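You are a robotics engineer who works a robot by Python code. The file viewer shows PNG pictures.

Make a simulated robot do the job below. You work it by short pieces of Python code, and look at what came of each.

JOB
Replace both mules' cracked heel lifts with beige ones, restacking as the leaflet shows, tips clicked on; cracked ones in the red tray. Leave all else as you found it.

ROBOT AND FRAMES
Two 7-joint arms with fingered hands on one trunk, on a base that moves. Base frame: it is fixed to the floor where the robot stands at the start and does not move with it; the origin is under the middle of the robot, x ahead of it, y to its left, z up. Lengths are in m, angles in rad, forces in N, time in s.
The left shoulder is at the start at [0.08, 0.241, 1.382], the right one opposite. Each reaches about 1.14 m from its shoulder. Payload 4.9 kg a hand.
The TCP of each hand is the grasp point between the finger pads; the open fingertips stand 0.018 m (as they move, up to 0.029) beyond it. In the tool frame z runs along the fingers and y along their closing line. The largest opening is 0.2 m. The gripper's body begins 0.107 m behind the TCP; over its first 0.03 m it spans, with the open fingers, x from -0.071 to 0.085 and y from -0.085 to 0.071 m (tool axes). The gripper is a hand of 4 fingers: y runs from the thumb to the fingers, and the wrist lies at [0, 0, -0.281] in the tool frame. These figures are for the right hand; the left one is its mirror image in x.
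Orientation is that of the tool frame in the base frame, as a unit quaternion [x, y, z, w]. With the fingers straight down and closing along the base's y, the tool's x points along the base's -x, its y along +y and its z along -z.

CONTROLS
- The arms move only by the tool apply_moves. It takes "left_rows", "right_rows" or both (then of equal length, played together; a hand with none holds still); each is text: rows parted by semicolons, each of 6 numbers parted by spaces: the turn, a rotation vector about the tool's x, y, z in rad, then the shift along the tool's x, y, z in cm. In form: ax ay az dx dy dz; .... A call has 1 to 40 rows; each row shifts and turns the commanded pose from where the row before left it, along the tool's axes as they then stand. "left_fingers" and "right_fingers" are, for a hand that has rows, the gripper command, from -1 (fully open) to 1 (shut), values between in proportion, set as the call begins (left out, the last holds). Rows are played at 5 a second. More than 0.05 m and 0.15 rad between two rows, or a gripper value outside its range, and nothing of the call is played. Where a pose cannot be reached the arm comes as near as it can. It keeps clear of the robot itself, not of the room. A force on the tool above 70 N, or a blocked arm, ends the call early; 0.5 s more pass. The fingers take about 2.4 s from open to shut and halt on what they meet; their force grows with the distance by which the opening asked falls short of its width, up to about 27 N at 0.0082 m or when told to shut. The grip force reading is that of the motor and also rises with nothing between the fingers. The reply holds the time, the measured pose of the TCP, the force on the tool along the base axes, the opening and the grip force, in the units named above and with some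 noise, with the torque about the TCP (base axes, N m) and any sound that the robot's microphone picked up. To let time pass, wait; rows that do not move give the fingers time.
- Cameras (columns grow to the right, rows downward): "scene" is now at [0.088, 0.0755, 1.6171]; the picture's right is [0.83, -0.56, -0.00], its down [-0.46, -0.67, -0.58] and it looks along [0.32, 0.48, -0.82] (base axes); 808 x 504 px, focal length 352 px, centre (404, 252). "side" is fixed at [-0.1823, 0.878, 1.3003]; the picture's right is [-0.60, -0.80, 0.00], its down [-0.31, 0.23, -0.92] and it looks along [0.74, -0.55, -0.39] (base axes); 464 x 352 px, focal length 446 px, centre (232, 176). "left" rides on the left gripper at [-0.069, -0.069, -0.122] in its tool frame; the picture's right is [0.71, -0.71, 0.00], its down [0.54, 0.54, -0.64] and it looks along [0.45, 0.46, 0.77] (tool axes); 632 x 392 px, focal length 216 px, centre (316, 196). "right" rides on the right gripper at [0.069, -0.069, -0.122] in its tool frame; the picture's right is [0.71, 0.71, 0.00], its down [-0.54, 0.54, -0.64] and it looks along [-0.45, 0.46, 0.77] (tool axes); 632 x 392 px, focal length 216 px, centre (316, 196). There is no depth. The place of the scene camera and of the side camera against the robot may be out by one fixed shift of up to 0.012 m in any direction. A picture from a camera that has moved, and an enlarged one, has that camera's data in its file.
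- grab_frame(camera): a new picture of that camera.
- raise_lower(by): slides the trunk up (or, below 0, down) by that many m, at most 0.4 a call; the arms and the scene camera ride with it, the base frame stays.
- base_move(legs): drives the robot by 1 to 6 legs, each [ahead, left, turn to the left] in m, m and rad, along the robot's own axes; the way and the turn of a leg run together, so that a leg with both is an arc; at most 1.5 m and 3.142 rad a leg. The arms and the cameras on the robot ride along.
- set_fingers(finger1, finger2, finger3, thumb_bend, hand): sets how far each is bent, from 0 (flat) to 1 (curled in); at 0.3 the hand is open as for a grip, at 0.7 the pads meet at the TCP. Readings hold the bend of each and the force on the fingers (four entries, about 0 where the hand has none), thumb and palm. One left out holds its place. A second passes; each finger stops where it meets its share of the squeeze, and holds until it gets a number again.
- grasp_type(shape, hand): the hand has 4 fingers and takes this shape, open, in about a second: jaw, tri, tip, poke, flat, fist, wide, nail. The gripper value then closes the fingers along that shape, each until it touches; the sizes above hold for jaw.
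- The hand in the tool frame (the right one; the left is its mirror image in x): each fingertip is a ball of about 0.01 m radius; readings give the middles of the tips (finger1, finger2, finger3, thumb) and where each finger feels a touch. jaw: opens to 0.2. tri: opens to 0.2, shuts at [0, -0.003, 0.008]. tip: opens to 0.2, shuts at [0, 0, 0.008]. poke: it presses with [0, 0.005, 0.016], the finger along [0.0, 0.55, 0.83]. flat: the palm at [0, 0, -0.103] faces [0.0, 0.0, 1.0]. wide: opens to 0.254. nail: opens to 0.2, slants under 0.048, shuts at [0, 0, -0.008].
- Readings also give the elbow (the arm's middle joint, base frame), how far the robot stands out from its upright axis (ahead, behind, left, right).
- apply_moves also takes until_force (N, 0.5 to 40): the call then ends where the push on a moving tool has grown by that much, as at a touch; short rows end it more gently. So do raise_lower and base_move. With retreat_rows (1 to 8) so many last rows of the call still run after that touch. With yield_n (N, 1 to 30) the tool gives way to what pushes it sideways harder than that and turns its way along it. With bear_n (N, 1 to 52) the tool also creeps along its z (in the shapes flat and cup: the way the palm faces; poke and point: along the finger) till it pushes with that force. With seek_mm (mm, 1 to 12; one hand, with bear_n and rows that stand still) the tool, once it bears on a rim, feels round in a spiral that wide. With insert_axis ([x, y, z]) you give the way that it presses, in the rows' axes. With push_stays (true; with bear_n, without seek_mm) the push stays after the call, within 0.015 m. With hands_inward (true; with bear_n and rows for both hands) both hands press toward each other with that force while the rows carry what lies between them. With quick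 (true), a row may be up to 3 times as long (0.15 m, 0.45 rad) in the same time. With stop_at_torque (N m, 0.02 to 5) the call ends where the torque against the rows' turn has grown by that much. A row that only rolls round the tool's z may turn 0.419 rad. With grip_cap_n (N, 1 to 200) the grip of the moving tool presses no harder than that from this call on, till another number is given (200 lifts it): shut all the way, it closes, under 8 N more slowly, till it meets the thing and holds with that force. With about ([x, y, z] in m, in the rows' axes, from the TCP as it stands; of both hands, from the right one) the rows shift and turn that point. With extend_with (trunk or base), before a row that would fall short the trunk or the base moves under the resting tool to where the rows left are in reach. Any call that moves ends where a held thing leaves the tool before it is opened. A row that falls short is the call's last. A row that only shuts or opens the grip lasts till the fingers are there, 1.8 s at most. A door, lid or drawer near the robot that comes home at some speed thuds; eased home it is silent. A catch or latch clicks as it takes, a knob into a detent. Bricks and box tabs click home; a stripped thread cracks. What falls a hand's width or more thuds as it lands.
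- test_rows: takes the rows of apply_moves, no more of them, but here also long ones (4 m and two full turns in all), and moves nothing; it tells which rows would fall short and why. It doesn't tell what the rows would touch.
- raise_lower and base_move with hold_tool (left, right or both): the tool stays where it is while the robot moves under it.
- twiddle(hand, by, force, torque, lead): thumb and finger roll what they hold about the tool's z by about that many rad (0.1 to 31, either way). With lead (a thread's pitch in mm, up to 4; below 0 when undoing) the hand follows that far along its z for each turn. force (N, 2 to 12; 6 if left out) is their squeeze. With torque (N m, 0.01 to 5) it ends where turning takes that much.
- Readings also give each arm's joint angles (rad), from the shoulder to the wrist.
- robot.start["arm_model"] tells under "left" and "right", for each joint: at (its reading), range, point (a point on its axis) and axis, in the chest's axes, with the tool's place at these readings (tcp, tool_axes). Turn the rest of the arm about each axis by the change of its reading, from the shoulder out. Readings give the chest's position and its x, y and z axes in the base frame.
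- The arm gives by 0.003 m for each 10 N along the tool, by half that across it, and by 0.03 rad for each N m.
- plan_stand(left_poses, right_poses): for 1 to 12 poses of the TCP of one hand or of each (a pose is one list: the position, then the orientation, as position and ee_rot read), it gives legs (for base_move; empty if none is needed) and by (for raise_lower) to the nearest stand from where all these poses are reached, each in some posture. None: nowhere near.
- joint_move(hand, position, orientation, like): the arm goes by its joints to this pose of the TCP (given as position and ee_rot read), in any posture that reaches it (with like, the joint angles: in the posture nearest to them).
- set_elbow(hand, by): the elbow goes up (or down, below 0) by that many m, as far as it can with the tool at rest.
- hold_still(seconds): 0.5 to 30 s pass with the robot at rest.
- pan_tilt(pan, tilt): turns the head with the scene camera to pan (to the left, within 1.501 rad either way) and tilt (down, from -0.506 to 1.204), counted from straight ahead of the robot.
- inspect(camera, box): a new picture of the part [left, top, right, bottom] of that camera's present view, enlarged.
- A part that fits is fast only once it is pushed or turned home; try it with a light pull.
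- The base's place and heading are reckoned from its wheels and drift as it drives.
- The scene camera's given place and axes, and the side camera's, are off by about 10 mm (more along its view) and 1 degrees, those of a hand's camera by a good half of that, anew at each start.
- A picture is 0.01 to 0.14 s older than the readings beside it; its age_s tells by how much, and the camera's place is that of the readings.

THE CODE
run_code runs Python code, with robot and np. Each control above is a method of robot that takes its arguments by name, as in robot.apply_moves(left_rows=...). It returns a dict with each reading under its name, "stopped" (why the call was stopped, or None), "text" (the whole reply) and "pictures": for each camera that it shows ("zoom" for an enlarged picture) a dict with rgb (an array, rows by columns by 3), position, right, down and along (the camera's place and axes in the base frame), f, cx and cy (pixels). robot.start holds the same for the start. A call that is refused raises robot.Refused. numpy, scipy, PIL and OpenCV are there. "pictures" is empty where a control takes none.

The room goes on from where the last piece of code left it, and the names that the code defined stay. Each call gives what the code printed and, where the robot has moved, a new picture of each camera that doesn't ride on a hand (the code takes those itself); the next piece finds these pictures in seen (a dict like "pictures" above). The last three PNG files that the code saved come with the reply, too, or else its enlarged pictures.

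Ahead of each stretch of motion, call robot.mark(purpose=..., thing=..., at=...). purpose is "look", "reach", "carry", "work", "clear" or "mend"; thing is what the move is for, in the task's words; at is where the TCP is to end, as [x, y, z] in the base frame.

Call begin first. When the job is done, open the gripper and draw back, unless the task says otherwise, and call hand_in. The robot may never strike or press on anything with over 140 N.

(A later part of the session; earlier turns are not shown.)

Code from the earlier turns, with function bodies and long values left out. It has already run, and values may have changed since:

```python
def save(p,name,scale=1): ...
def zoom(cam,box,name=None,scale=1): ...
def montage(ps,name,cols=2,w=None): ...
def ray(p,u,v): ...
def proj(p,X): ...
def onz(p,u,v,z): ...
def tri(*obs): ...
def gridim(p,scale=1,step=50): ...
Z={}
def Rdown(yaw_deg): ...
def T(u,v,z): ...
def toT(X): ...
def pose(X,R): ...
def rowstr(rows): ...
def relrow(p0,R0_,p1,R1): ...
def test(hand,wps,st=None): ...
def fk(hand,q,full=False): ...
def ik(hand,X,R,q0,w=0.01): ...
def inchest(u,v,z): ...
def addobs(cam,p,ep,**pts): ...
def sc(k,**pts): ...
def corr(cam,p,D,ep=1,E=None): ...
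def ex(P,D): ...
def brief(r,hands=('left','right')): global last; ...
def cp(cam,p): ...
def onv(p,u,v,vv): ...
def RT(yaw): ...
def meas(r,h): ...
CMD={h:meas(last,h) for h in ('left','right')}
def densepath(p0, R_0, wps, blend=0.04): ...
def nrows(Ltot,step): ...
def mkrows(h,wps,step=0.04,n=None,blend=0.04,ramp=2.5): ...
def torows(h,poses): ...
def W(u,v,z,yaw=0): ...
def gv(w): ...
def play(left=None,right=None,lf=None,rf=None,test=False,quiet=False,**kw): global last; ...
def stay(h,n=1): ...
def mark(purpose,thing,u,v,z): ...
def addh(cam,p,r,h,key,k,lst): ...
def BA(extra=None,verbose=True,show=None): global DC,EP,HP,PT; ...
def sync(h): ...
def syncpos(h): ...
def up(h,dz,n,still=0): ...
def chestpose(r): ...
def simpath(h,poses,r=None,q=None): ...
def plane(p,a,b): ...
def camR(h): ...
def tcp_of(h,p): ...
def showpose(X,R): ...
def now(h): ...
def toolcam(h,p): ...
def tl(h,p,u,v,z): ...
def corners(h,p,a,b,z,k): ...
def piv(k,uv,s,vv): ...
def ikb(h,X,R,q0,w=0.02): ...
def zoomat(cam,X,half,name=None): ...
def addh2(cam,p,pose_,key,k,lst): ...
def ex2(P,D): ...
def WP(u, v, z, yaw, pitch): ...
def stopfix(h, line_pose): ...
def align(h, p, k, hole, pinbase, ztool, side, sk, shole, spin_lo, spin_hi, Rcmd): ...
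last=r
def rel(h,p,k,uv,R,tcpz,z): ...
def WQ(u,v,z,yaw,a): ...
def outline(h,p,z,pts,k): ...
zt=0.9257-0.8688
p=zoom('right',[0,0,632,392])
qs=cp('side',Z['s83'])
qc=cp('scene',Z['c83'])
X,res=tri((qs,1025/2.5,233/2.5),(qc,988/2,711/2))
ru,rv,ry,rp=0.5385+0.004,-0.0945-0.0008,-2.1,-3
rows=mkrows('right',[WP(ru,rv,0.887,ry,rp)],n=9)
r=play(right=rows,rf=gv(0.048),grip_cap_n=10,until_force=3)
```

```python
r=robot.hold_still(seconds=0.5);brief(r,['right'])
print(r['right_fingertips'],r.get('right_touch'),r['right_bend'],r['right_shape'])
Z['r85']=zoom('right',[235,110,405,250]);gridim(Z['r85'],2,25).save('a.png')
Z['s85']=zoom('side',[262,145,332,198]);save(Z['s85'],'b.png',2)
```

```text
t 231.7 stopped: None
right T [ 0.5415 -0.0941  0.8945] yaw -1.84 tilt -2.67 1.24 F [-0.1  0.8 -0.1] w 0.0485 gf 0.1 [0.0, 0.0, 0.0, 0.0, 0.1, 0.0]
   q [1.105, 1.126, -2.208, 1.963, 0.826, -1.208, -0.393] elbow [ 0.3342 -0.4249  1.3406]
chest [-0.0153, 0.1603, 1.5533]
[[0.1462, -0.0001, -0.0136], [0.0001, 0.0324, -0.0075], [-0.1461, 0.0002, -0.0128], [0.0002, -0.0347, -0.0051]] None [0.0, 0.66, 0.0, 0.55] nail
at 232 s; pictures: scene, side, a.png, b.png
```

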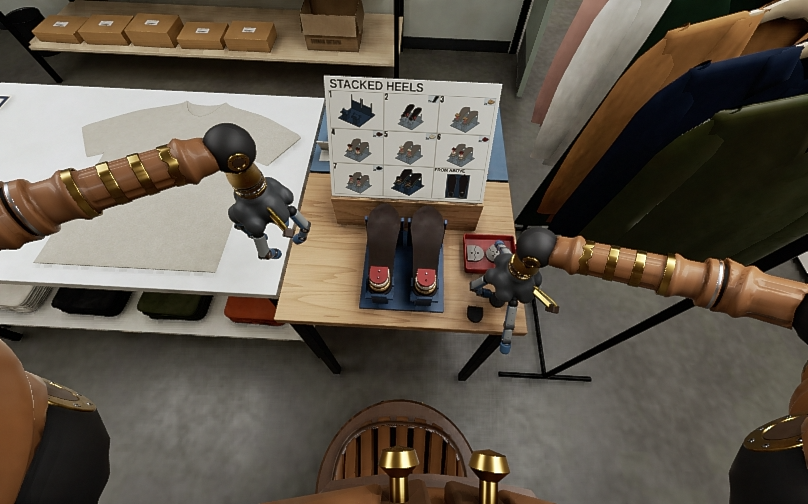

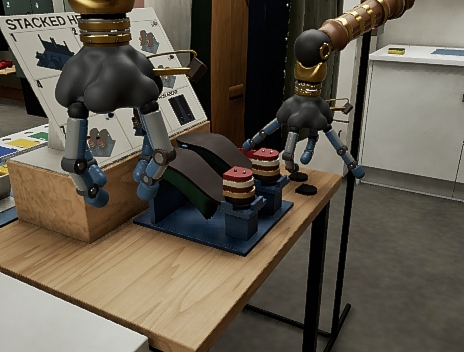

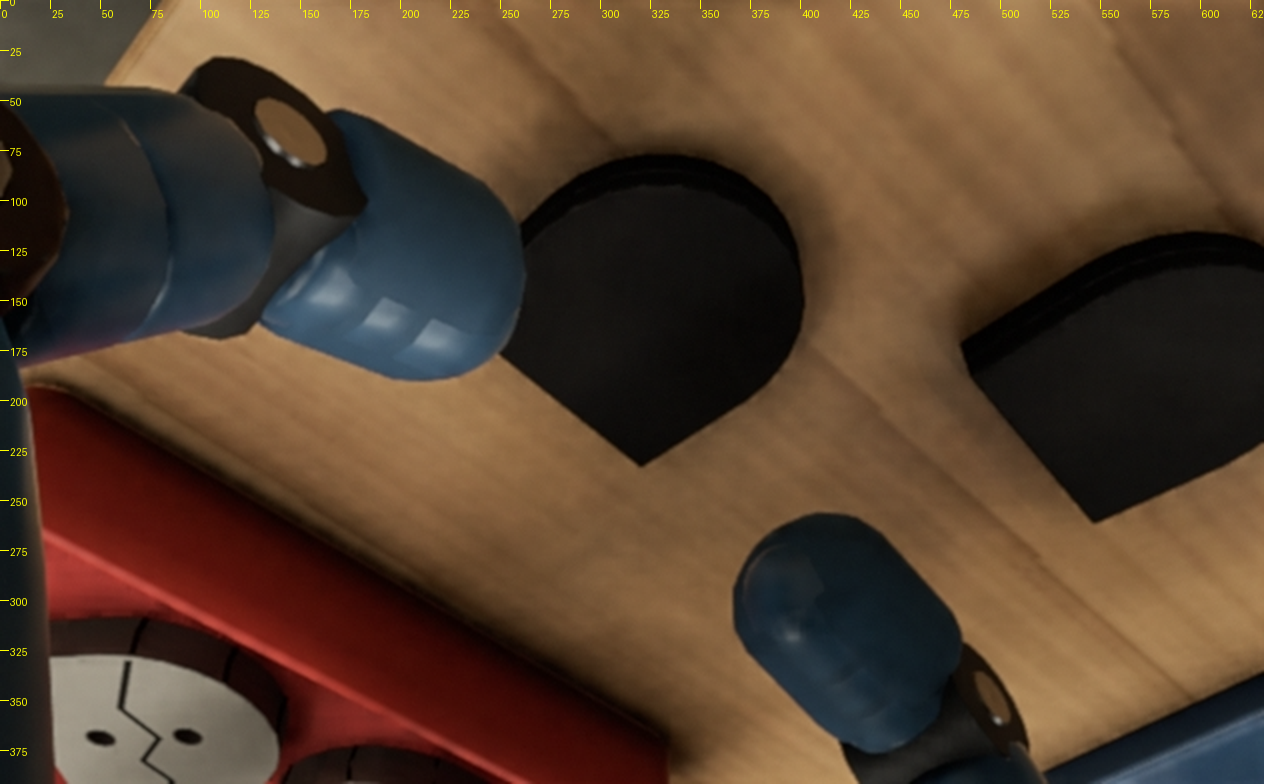

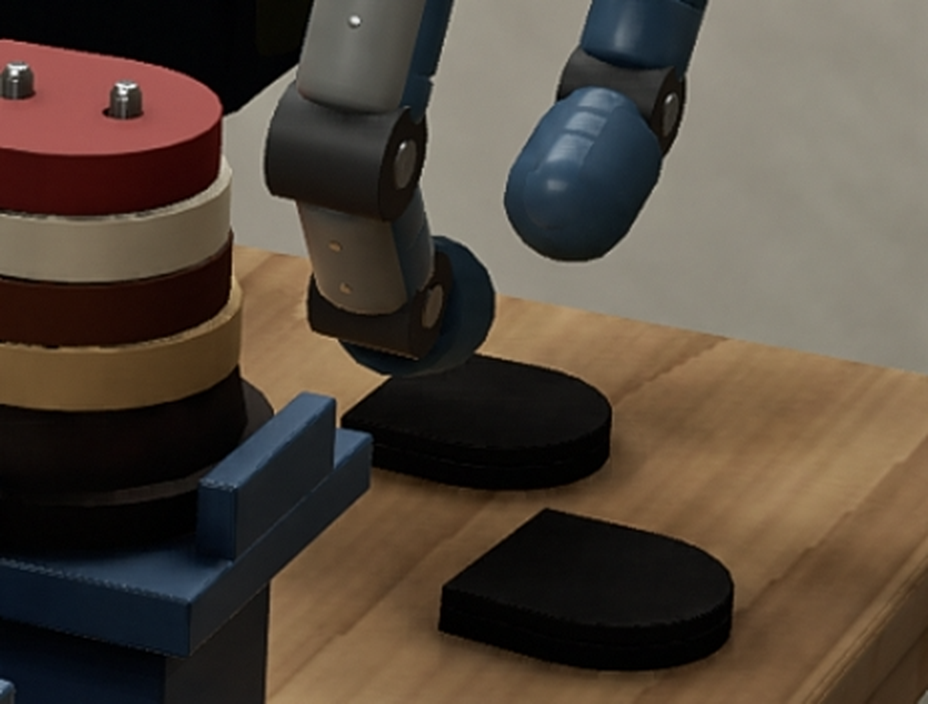

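```python
Rc=CMD['right'][1]
pts=[rel('right',Z['r84'],2,uv,Rc,0.8945,0.8688) for uv in [(452,315),(641,466),(560,212),(660,184),(760,222),(804,305),(765,390)]]
print((np.array(pts)*1000).round(1))
d=pts[1]-pts[0];print('edge ang',np.degrees(np.arctan2(d[0],d[1])),'mid',(pts[0]+pts[1])*500)
print('finger mid',toT(Rc.apply([0,(0.0324-0.0347)/2,-0.006]))*1000)
```

```text
[[ 17.7 -20.5 -25.7]
 [ 19.8  19.9 -25.7]
 [ -6.1 -20.2 -25.7]
 [-18.6 -13.3 -25.7]
 [-23.9   0.5 -25.7]
 [-19.1  15.1 -25.7]
 [ -4.7  22.6 -25.7]]
edge ang 2.9040295375088143 mid [ 18.7705  -0.2933 -25.7   ]
finger mid [-0.3561 -1.1492  5.9896]
at 232 s; pictures: none, as the robot has not moved
```

```python
ru,rv,ry,rp=0.5440,-0.0945,-2.6,-5
tgt=WP(ru,rv,0.853,ry,rp)
rows=mkrows('right',[WP(ru,rv,0.874,ry,rp),tgt],step=0.006,blend=0.005)
r=play(right=rows,until_force=3)
if r['stopped']: stopfix('right',tgt)
print(r['right_fingertips'],r.get('right_touch'),r['right_bend'],r['right_shape'])
Z['r86']=zoom('right',[235,130,405,270]);gridim(Z['r86'],2,25).save('a.png')
Z['s86']=zoom('side',[262,150,332,203]);save(Z['s86'],'b.png',2)
```

```text
right cmd-meas [0. 0. 0.]
t 234.3 stopped: stopped in row 9 (right hand): the force on the tool changed by as much as was asked; the commanded pose now lies on the row's line, as far along as the tool got
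right T [ 0.5429 -0.0939  0.8614] yaw -2.12 tilt -4.36 2.15 F [ 0.5 -0.1  0.8] w 0.0484 gf 0.1 [0.0, 0.1, 0.0, 0.1, 1.4, 0.1]
   q [1.114, 1.082, -2.248, 1.915, 0.745, -1.161, -0.379] elbow [ 0.3227 -0.4153  1.32  ]
  > right joints allow a turn about the tool's z of: [4.189, -3.142]
  > stopped in row 9 (right hand): the force on the tool changed by as much as was asked; the commanded pose now lies on the row's line, as far along as the tool got
chest [-0.0157, 0.1602, 1.5533]
[[0.1452, -0.0001, -0.0133], [0.0002, 0.0339, -0.0078], [-0.1471, -0.0001, -0.0137], [-0.0003, -0.0346, -0.0067]] [None, None, None, [0.0066, -0.0269, 0.0025]] [0.0, 0.65, 0.0, 0.55] nail
at 234 s; pictures: scene, side, a.png, b.png
```

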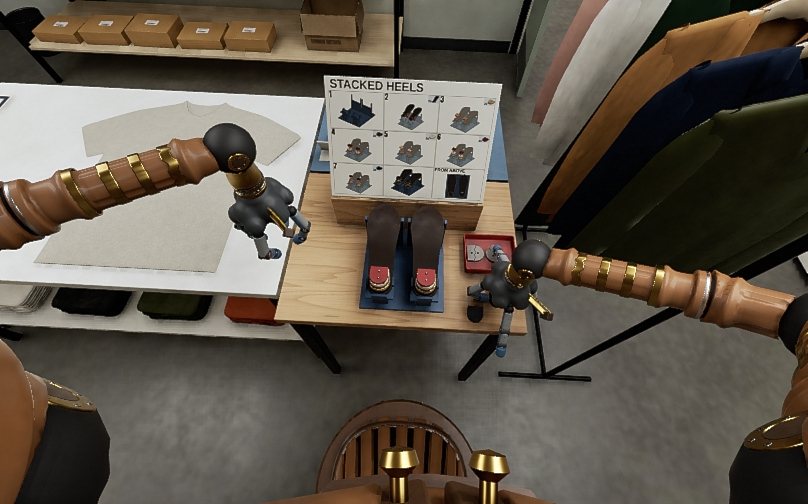

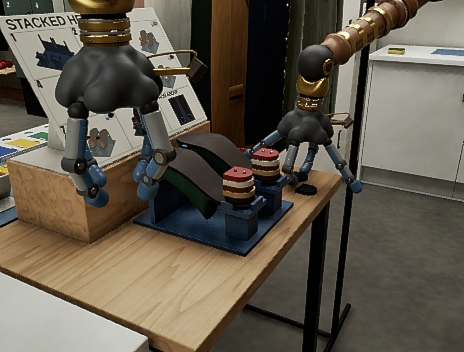

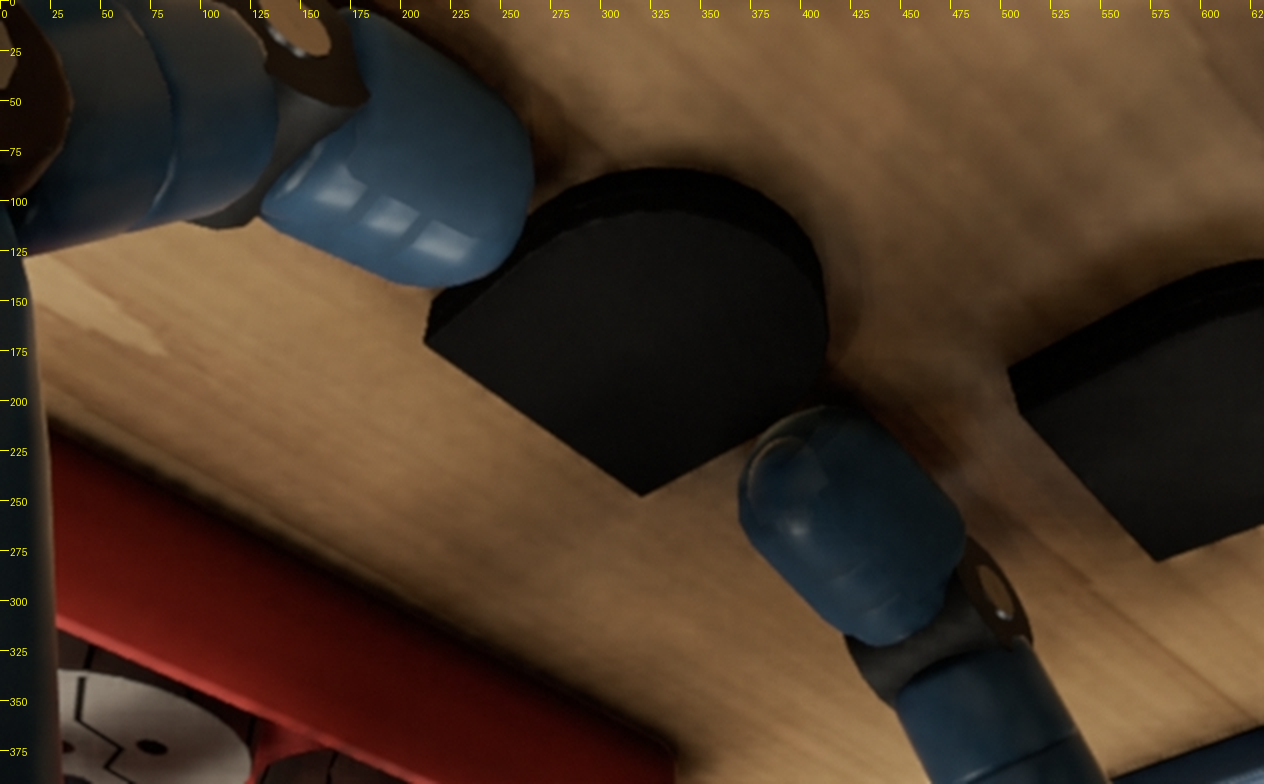

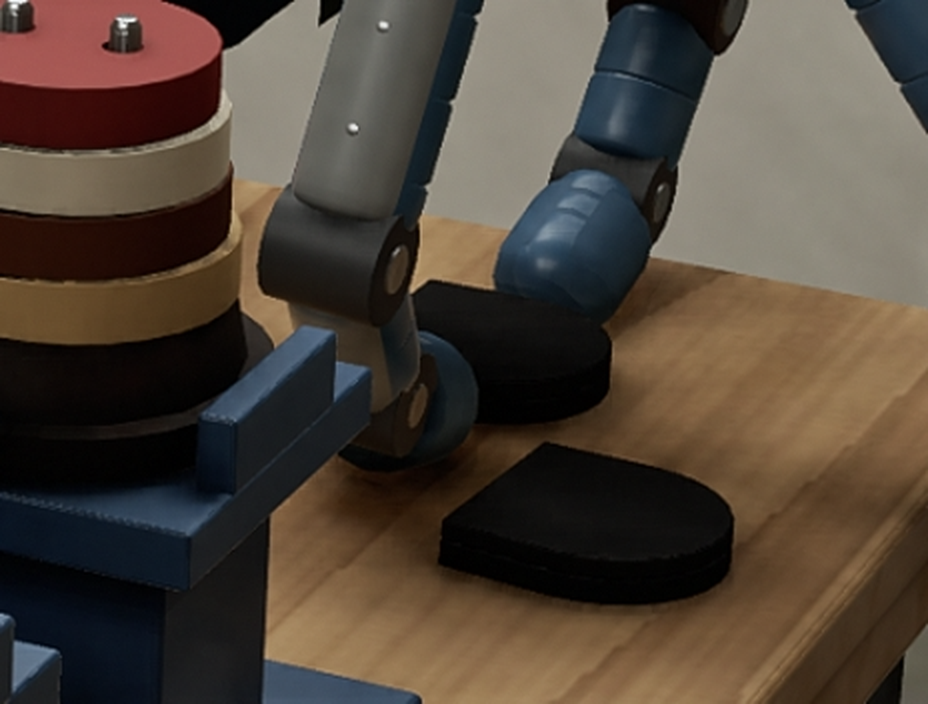

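```python
line=CMD['right']
r=play(right=stay('right',5),rf=1,bear_n=3,grip_cap_n=6)
stopfix('right',line)
print(r['right_fingertips'],r.get('right_touch'),r['right_bend'])
Z['r87']=zoom('right',[235,130,405,270]);gridim(Z['r87'],2,25).save('a.png')
Z['s87']=zoom('side',[262,150,332,203]);save(Z['s87'],'b.png',2)
```

```text
right cmd-meas [0. 0. 0.]
t 236.7 stopped: None
right T [ 0.5449 -0.0919  0.8625] yaw -2.30 tilt -5.56 2.62 F [0.1 0.3 5.5] w 0.0393 gf 5.5 [0.1, 4.3, 5.1, 0.1, 4.7, 0.1]
   q [1.121, 1.079, -2.255, 1.92, 0.716, -1.152, -0.367] elbow [ 0.3223 -0.4188  1.3192]
  > right joints allow a turn about the tool's z of: [4.189, -3.142]
chest [-0.0159, 0.1603, 1.5534]
[[0.1163, 0.0007, 0.0068], [0.0004, 0.0266, -0.0082], [-0.1356, 0.0005, -0.0035], [0.0001, -0.0301, -0.0086]] [None, [-0.0003, 0.0202, -0.0064], [-0.1344, 0.0006, 0.0033], [0.0001, -0.0232, -0.0071]] [0.26, 0.69, 0.11, 0.57]
at 237 s; pictures: scene, side, a.png, b.png
```

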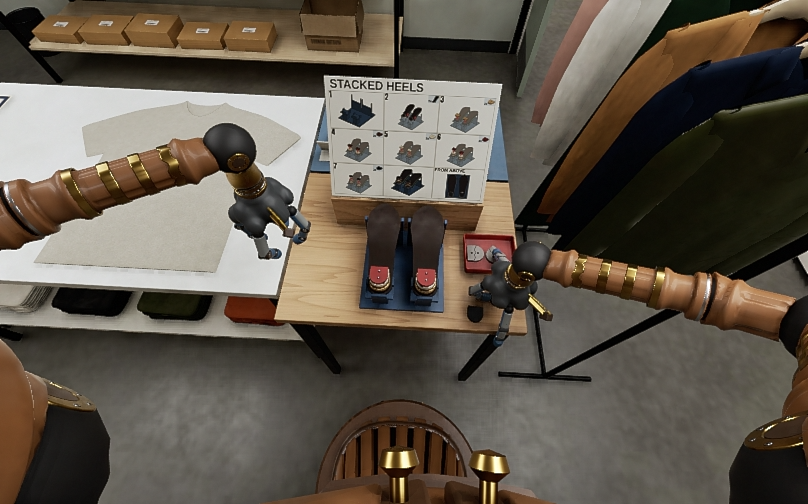

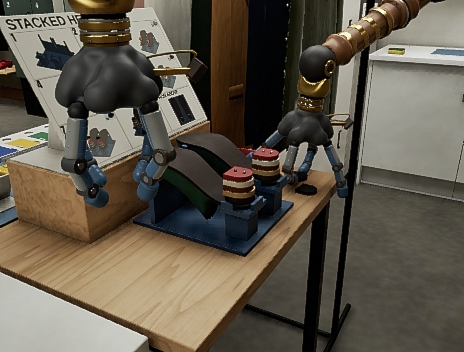

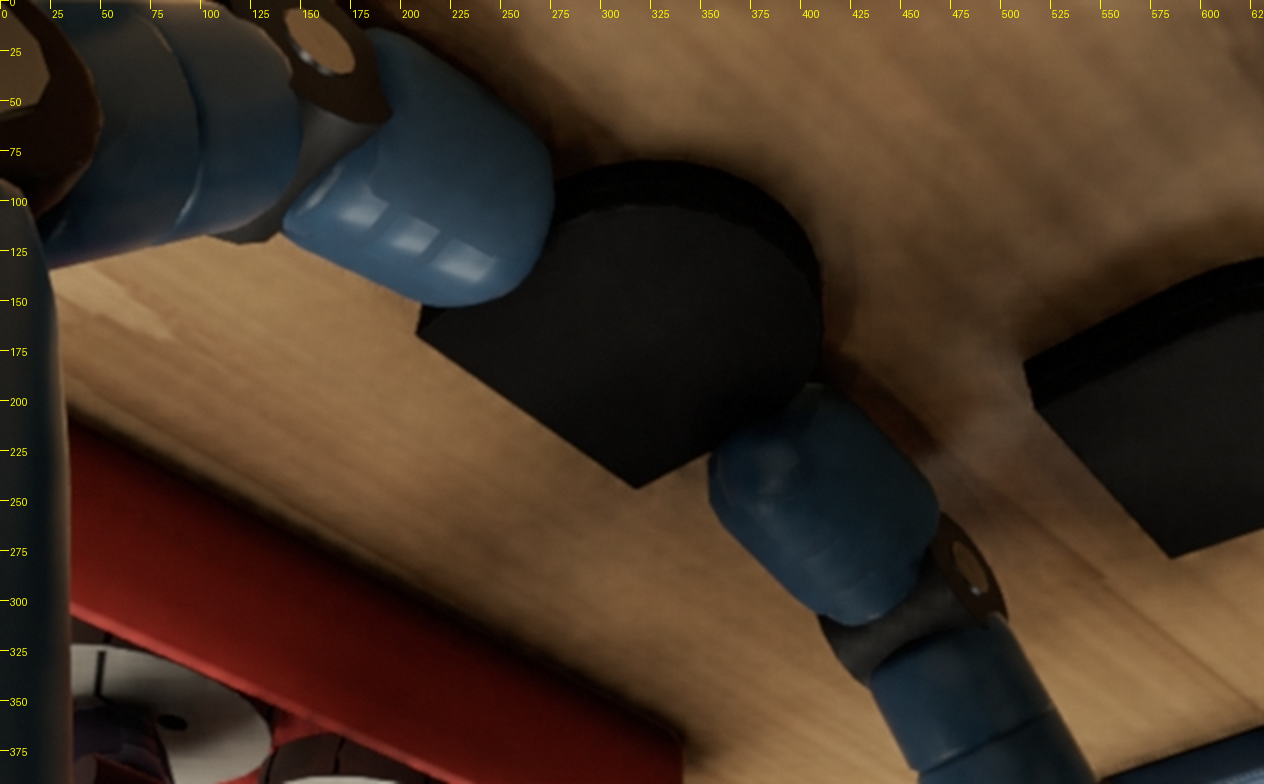

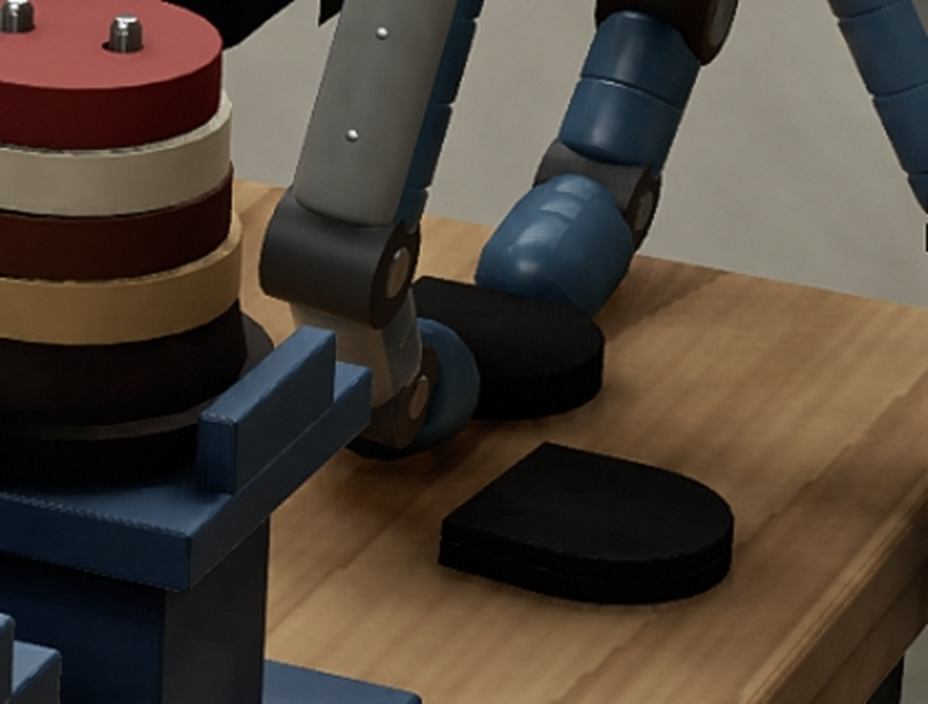

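```python
g=robot.grab_frame(camera='right');print(g['text'][:1500])
save(g['pictures']['right'],'a.png',2)
p=zoom('side',[255,100,395,206]);save(p,'b.png',2)
p=zoom('scene',[450,220,570,360]);save(p,'c.png',1.5)
```

```text
taken
at 237 s; pictures: a.png, b.png, c.png
```

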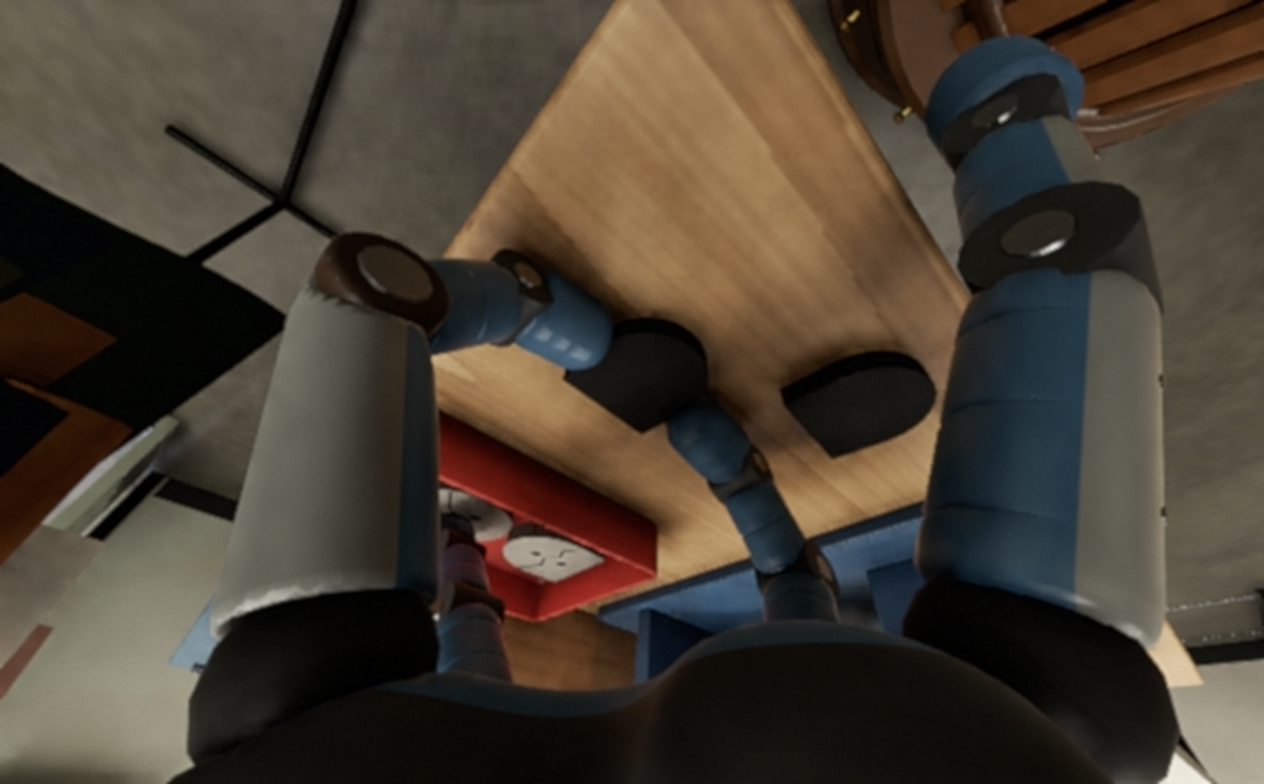

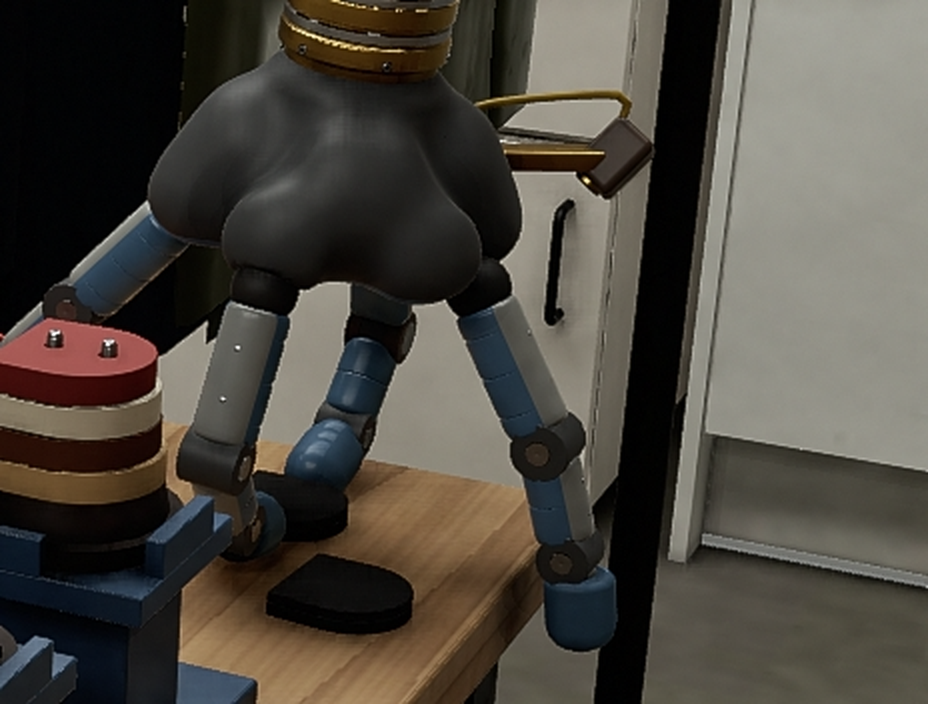

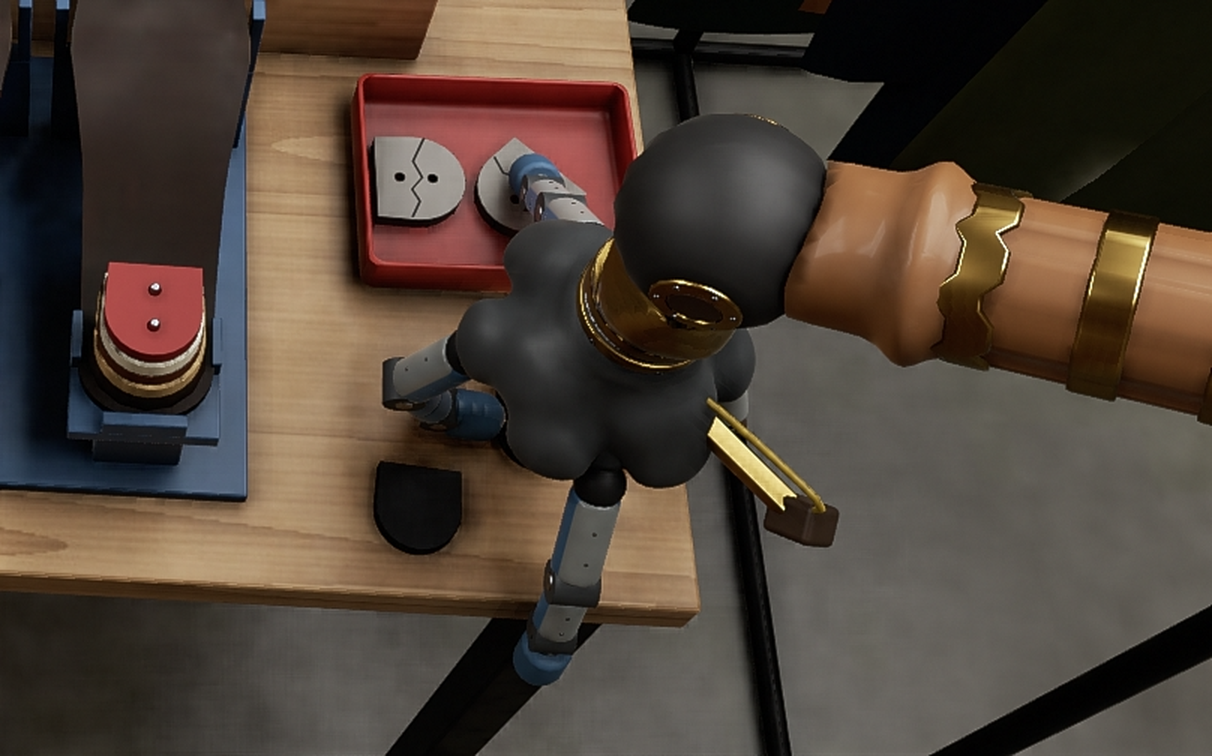

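```python
mark('carry',"right mule's tip",0.541,0.112,1.005)
r=play(right=up('right',0.036,6))
print(r['right_fingertips'],r.get('right_touch'),r['right_bend'],r['right_shape'])
Z['r88']=zoom('right',[235,130,405,270]);gridim(Z['r88'],2,25).save('a.png')
Z['s88']=zoom('side',[262,135,332,188]);save(Z['s88'],'b.png',2)
```

```text
right cmd-meas [ 1.931  -0.1761  0.8   ]
t 238.2 stopped: None
right T [ 0.5414 -0.0943  0.8977] yaw -2.23 tilt -4.59 2.19 F [ 0.7 -0.3  0.6] w 0.0388 gf 6.3 [0.0, 4.2, 0.0, 0.0, 4.3, 0.1]
   q [1.126, 1.122, -2.22, 1.99, 0.77, -1.204, -0.363] elbow [ 0.3227 -0.4295  1.3339]
  > right joints allow a turn about the tool's z of: [4.189, -3.142]
chest [-0.0155, 0.1602, 1.5533]
[[0.1163, 0.0007, 0.0068], [0.0009, 0.0282, -0.0094], [-0.1301, 0.0007, 0.0003], [0.0001, -0.0301, -0.0086]] [None, [0.0005, 0.0205, -0.0057], None, [-0.0002, -0.0223, -0.0063]] [0.26, 0.69, 0.15, 0.57] nail
at 238 s; pictures: scene, side, a.png, b.png
```

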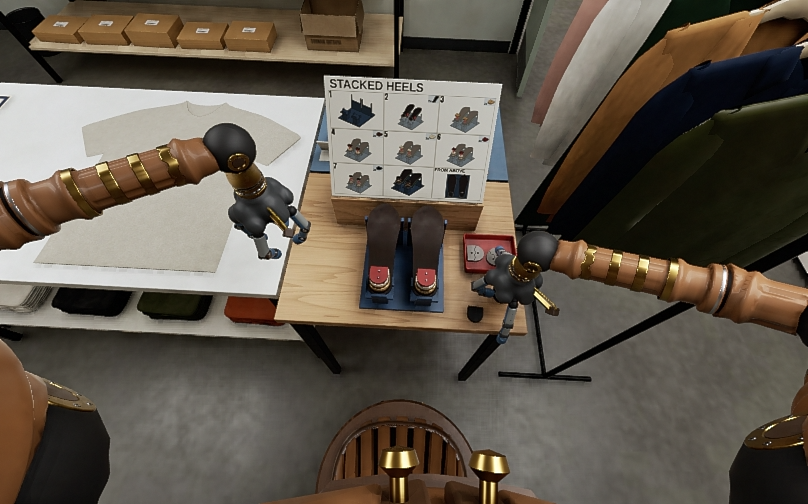

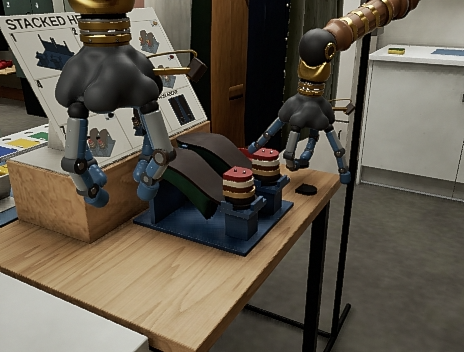

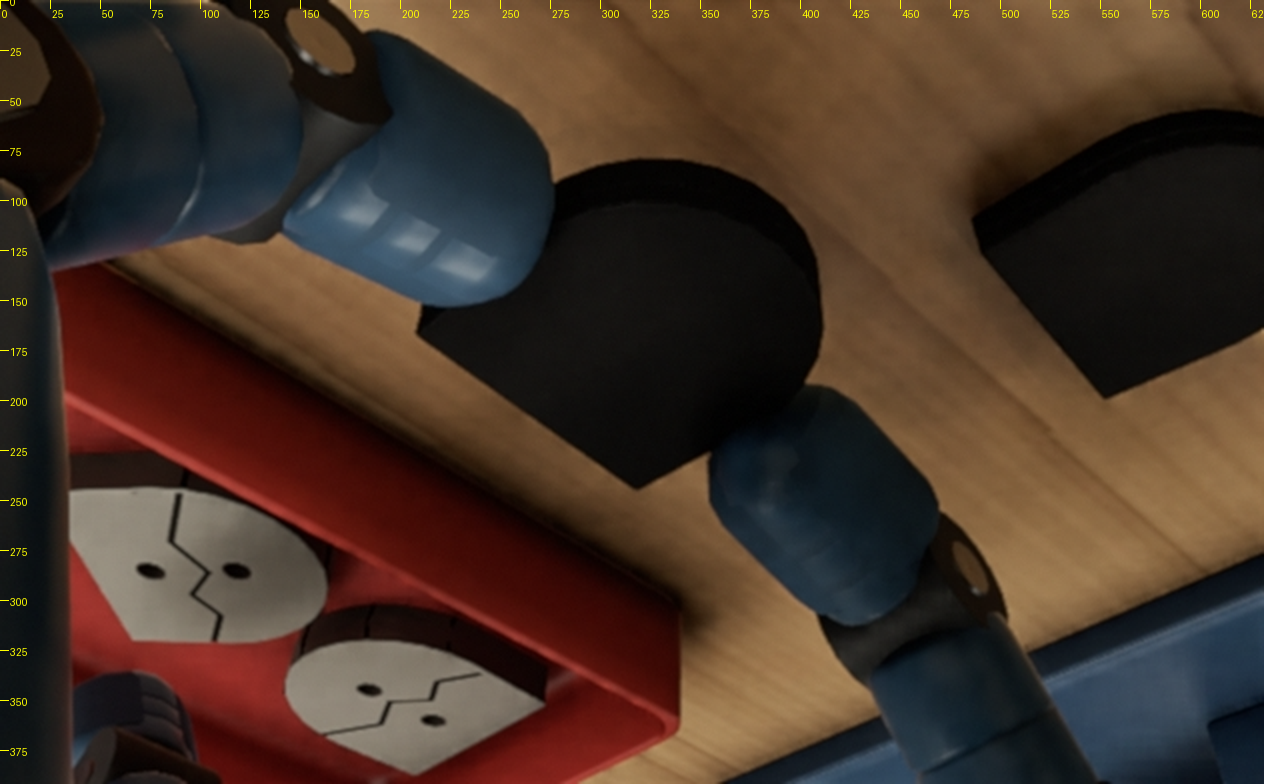

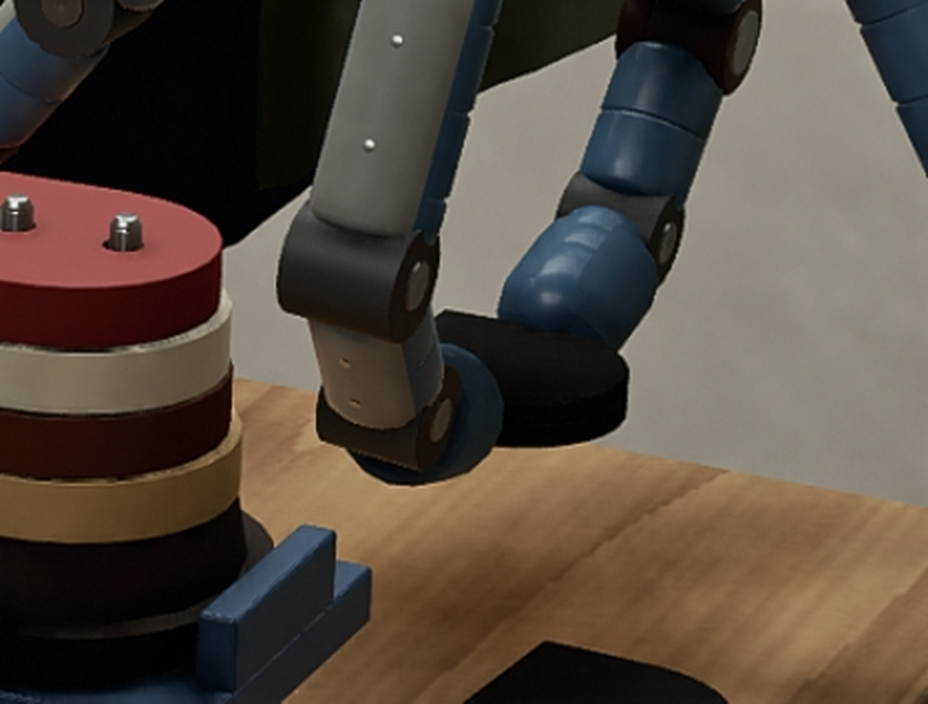

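```python
m,d=corners('right',Z['r71'],(497,605),(778,795),-0.0147,2.5);mh,dh=corners('right',Z['r71'],(847,564),(724,650),-0.0147,2.5);print('red flat - holes',(m-mh)*1000)
for k in ('r6','r7','r8','r12','r13'):
    X,R=tcp_of('right',Z[k]);print(k,toT(X).round(4),Z[k]['f'])
m8,_=corners('right',Z['r8'],(335,505),(581,686),0.0042,2)
pin=tl('right',Z['r8'],630/2,292/2,1.037-0.9987);print('pin top in r8',pin*1000,'flat-pinmid',(m8-pin)*1000+np.array([8.95,0,0]))
corners('right',Z['r7'],(355,453),(646,662),0.0042,2)
save(Z['s5'],'a.png',2);save(Z['s6'],'b.png',2);save(Z['s8'],'c.png',2)
for k in ('s4','s5','s6','s7','s8','s9'):print(k,Z[k]['f'],Z[k]['cx'],Z[k]['cy'])
```

```text
mid [-22.94  -0.02 -14.7 ] len 42.50 ang 90.90
mid [ -1.74   0.38 -14.7 ] len 17.66 ang -178.46
red flat - holes [-21.2036  -0.3932  -0.    ]
r6 [0.5406 0.1123 1.0069] 847.5
r7 [0.5405 0.1125 1.0065] 847.5
r8 [0.539  0.1115 1.0364] 706.3
r12 [0.5397 0.2276 1.0081] 847.5
r13 [ 0.4969 -0.0326  0.8777] 847.5
mid [-21.03   3.54   4.2 ] len 41.54 ang 90.85
pin top in r8 [10.2749  1.9481 38.3   ] flat-pinmid [-22.3552   1.5967 -34.1   ]
mid [-21.05   3.37   4.2 ] len 40.45 ang 90.14
s4 2571.2 41.6 323.1
s5 2571.2 41.6 323.1
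s6 2063.7 32.8 259.4
s7 2650.6 11.9 363.4
s8 2650.6 160.6 274.2
s9 2091.2 175.7 169.0
at 238 s; pictures: a.png, b.png, c.png
```

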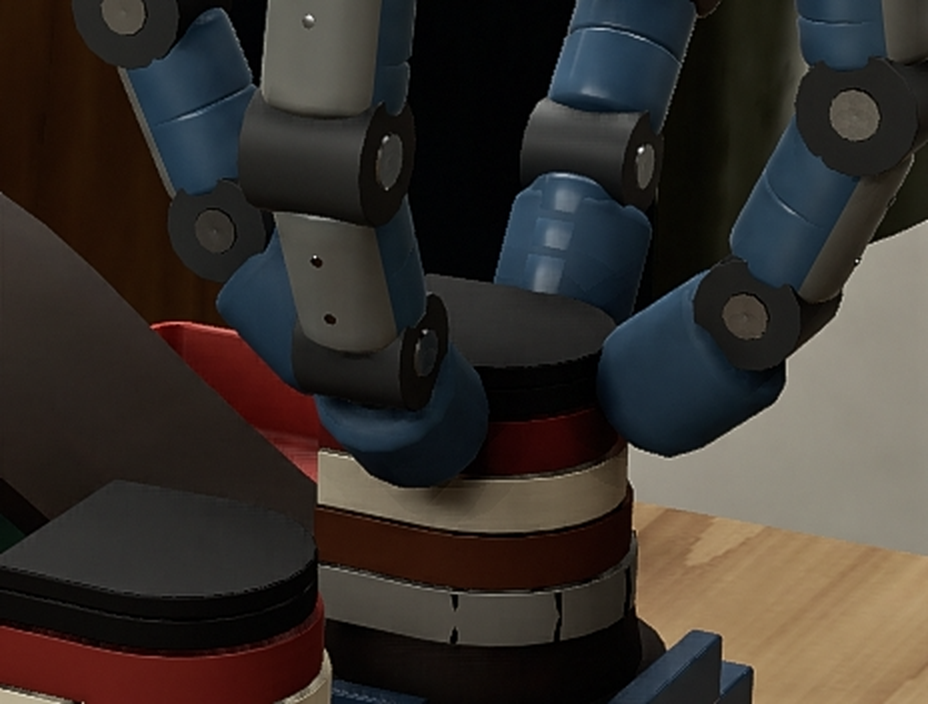

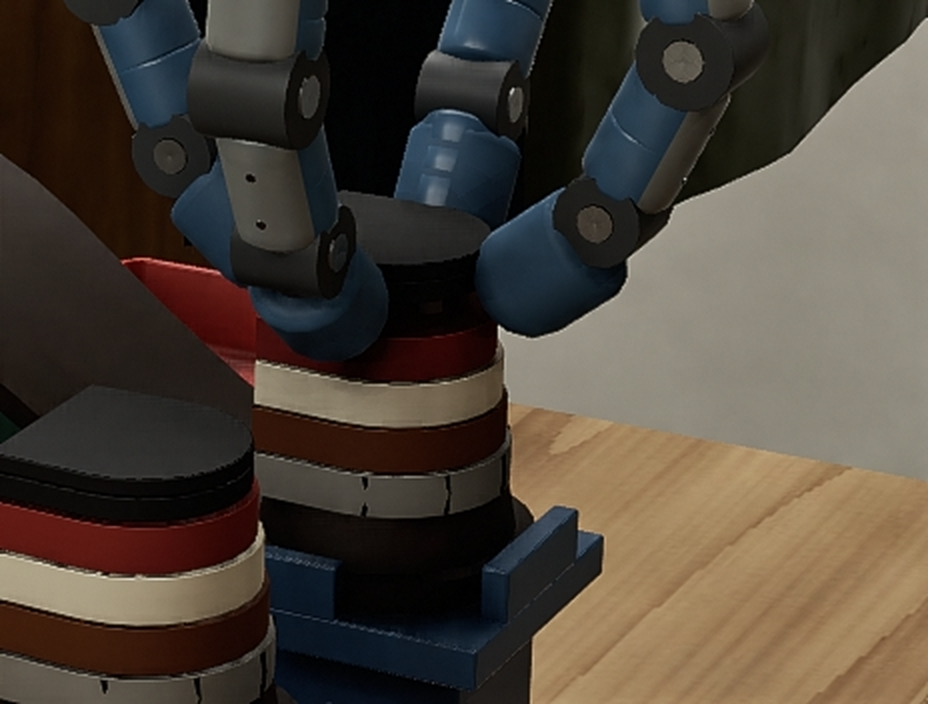

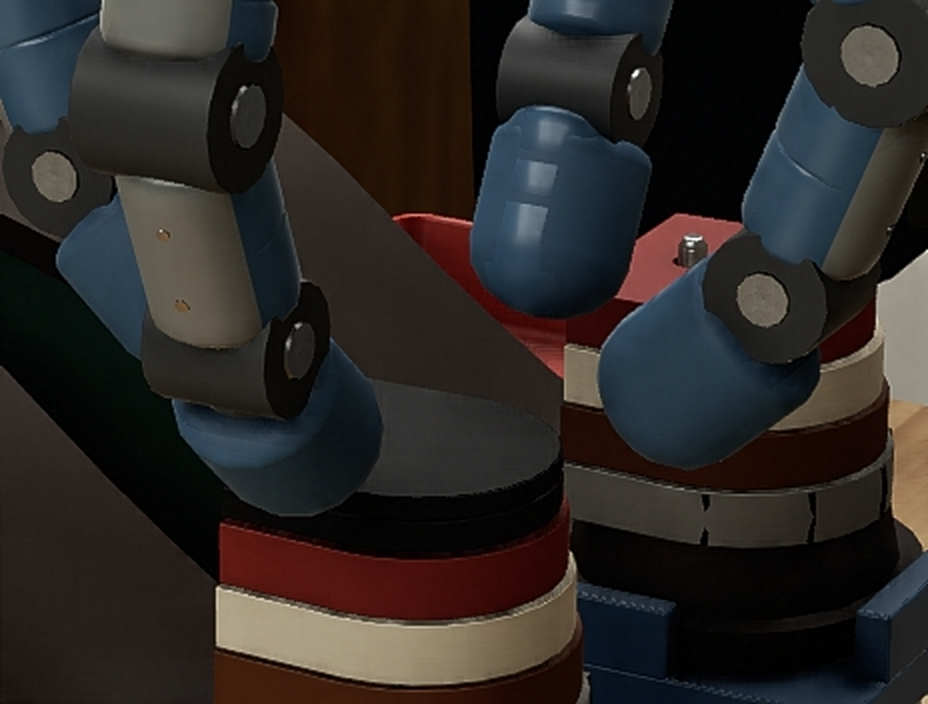

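```python
def tippose(p,k,cA,cB,others,R,dz):
    # dz: tip's top face above the TCP
    pts=np.array([rel('right',p,k,uv,R,0.0,dz) for uv in [cA,cB]+others]);d=pts[1]-pts[0]
    print((pts*1000).round(1));print('len %.2f edge ang (cw +) %.2f'%(np.linalg.norm(d)*1000,np.degrees(np.arctan2(d[0],d[1]))),'mid',((pts[0]+pts[1])*500).round(2))
    return (pts[0]+pts[1])/2
for dz in (0.005,0.0063,0.0075):
    mid=tippose(Z['r88'],2,(416,333),(637,489),[(660,202),(780,250),(822,325)],WP(0,0,0,0,-6.15)[1],dz)
qs=cp('scene',Z['c83'])
for a,b in [((988,657),(988,713)),((590,636),(584,692))]:
    A,B=toT(onz(qs,a[0]/2,a[1]/2,0.9987)),toT(onz(qs,b[0]/2,b[1]/2,0.9987));d=A-B;print(A.round(4),B.round(4),'dir %.2f'%np.degrees(np.arctan2(d[1],d[0])))
for a,b in [((917,618),(1063,628)),((522,598),(666,607))]:
    A,B=toT(onz(qs,a[0]/2,a[1]/2,0.9942)),toT(onz(qs,b[0]/2,b[1]/2,0.9942));d=A-B;print(A.round(4),B.round(4),'edge %.2f'%np.degrees(np.arctan2(d[0],d[1])))
print(CMD['right'][0]-last['right_position'])
```

```text
[[ 18.5 -20.6   5. ]
 [ 18.5  20.1   5. ]
 [-19.2 -14.6   5. ]
 [-24.8  -0.2   5. ]
 [-21.   12.3   5. ]]
len 40.70 edge ang (cw +) 0.08 mid [18.5  -0.24  5.  ]
[[ 17.3 -21.2   6.3]
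 [ 17.4  19.    6.3]
 [-19.9 -15.3   6.3]
 [-25.4  -1.    6.3]
 [-21.7  11.4   6.3]]
len 40.23 edge ang (cw +) 0.08 mid [17.34 -1.07  6.3 ]
[[ 16.3 -21.7   7.5]
 [ 16.3  18.1   7.5]
 [-20.5 -15.9   7.5]
 [-26.   -1.8   7.5]
 [-22.4  10.5   7.5]]
len 39.79 edge ang (cw +) 0.08 mid [16.28 -1.84  7.5 ]
[0.5499 0.11   0.9987] [0.5319 0.1097 0.9987] dir 1.05
[0.55   0.2263 0.9987] [0.5319 0.2265 0.9987] dir -0.63
[0.5637 0.1309 0.9942] [0.5629 0.0878 0.9942] edge 1.05
[0.5635 0.2478 0.9942] [0.563  0.2051 0.9942] edge 0.67
[0.0018 0.0006 0.0008]
at 238 s; pictures: none, as the robot has not moved
```

```python
def WT(u,v,z,yaw,pitch): return (T(u,v,z),WP(0,0,0,yaw,pitch)[1])
au,av,ap=0.5434+0.0015,0.1163-0.0003,-6.4
mark('carry',"right mule's tip",au,av,0.998)
rows=mkrows('right',[WT(0.544,-0.085,0.985,-1.5,-5.8),WT(au,-0.01,1.036,0,ap),WT(au,av,1.036,0,ap),WT(au,av,1.0075,0,ap)],step=0.03,blend=0.035)
print(len(rows));r=play(right=rows)
print(r['right_fingertips'],r.get('right_touch'),r['right_bend'],r['right_shape'])
Z['r89']=zoom('right',[255,125,385,235]);gridim(Z['r89'],2.5,25).save('a.png')
Z['s89']=zoom('side',[230,120,308,179]);save(Z['s89'],'b.png',3)
```

```text
13
right cmd-meas [ 0.7855 -0.5765  1.9   ]
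t 241.1 stopped: None
right T [0.5441 0.1166 1.0056] yaw 0.28 tilt -5.66 2.54 F [ 0.7 -0.1  0.3] w 0.0393 gf 5.6 [0.1, 4.5, 0.1, 0.0, 4.9, 0.0]
   q [0.66, 1.058, -1.929, 2.073, 0.845, -1.534, -0.054] elbow [ 0.4499 -0.2937  1.3224]
  > right joints allow a turn about the tool's z of: [4.014, -3.491]
chest [-0.0158, 0.1626, 1.5549]
[[0.1163, 0.0007, 0.0068], [-0.0003, 0.0285, -0.0075], [-0.1301, 0.0007, 0.0003], [-0.0003, -0.0294, -0.0087]] [None, [0.0001, 0.0202, -0.0056], None, [-0.001, -0.0225, -0.0073]] [0.26, 0.69, 0.15, 0.57] nail
at 241 s; pictures: scene, side, a.png, b.png
```

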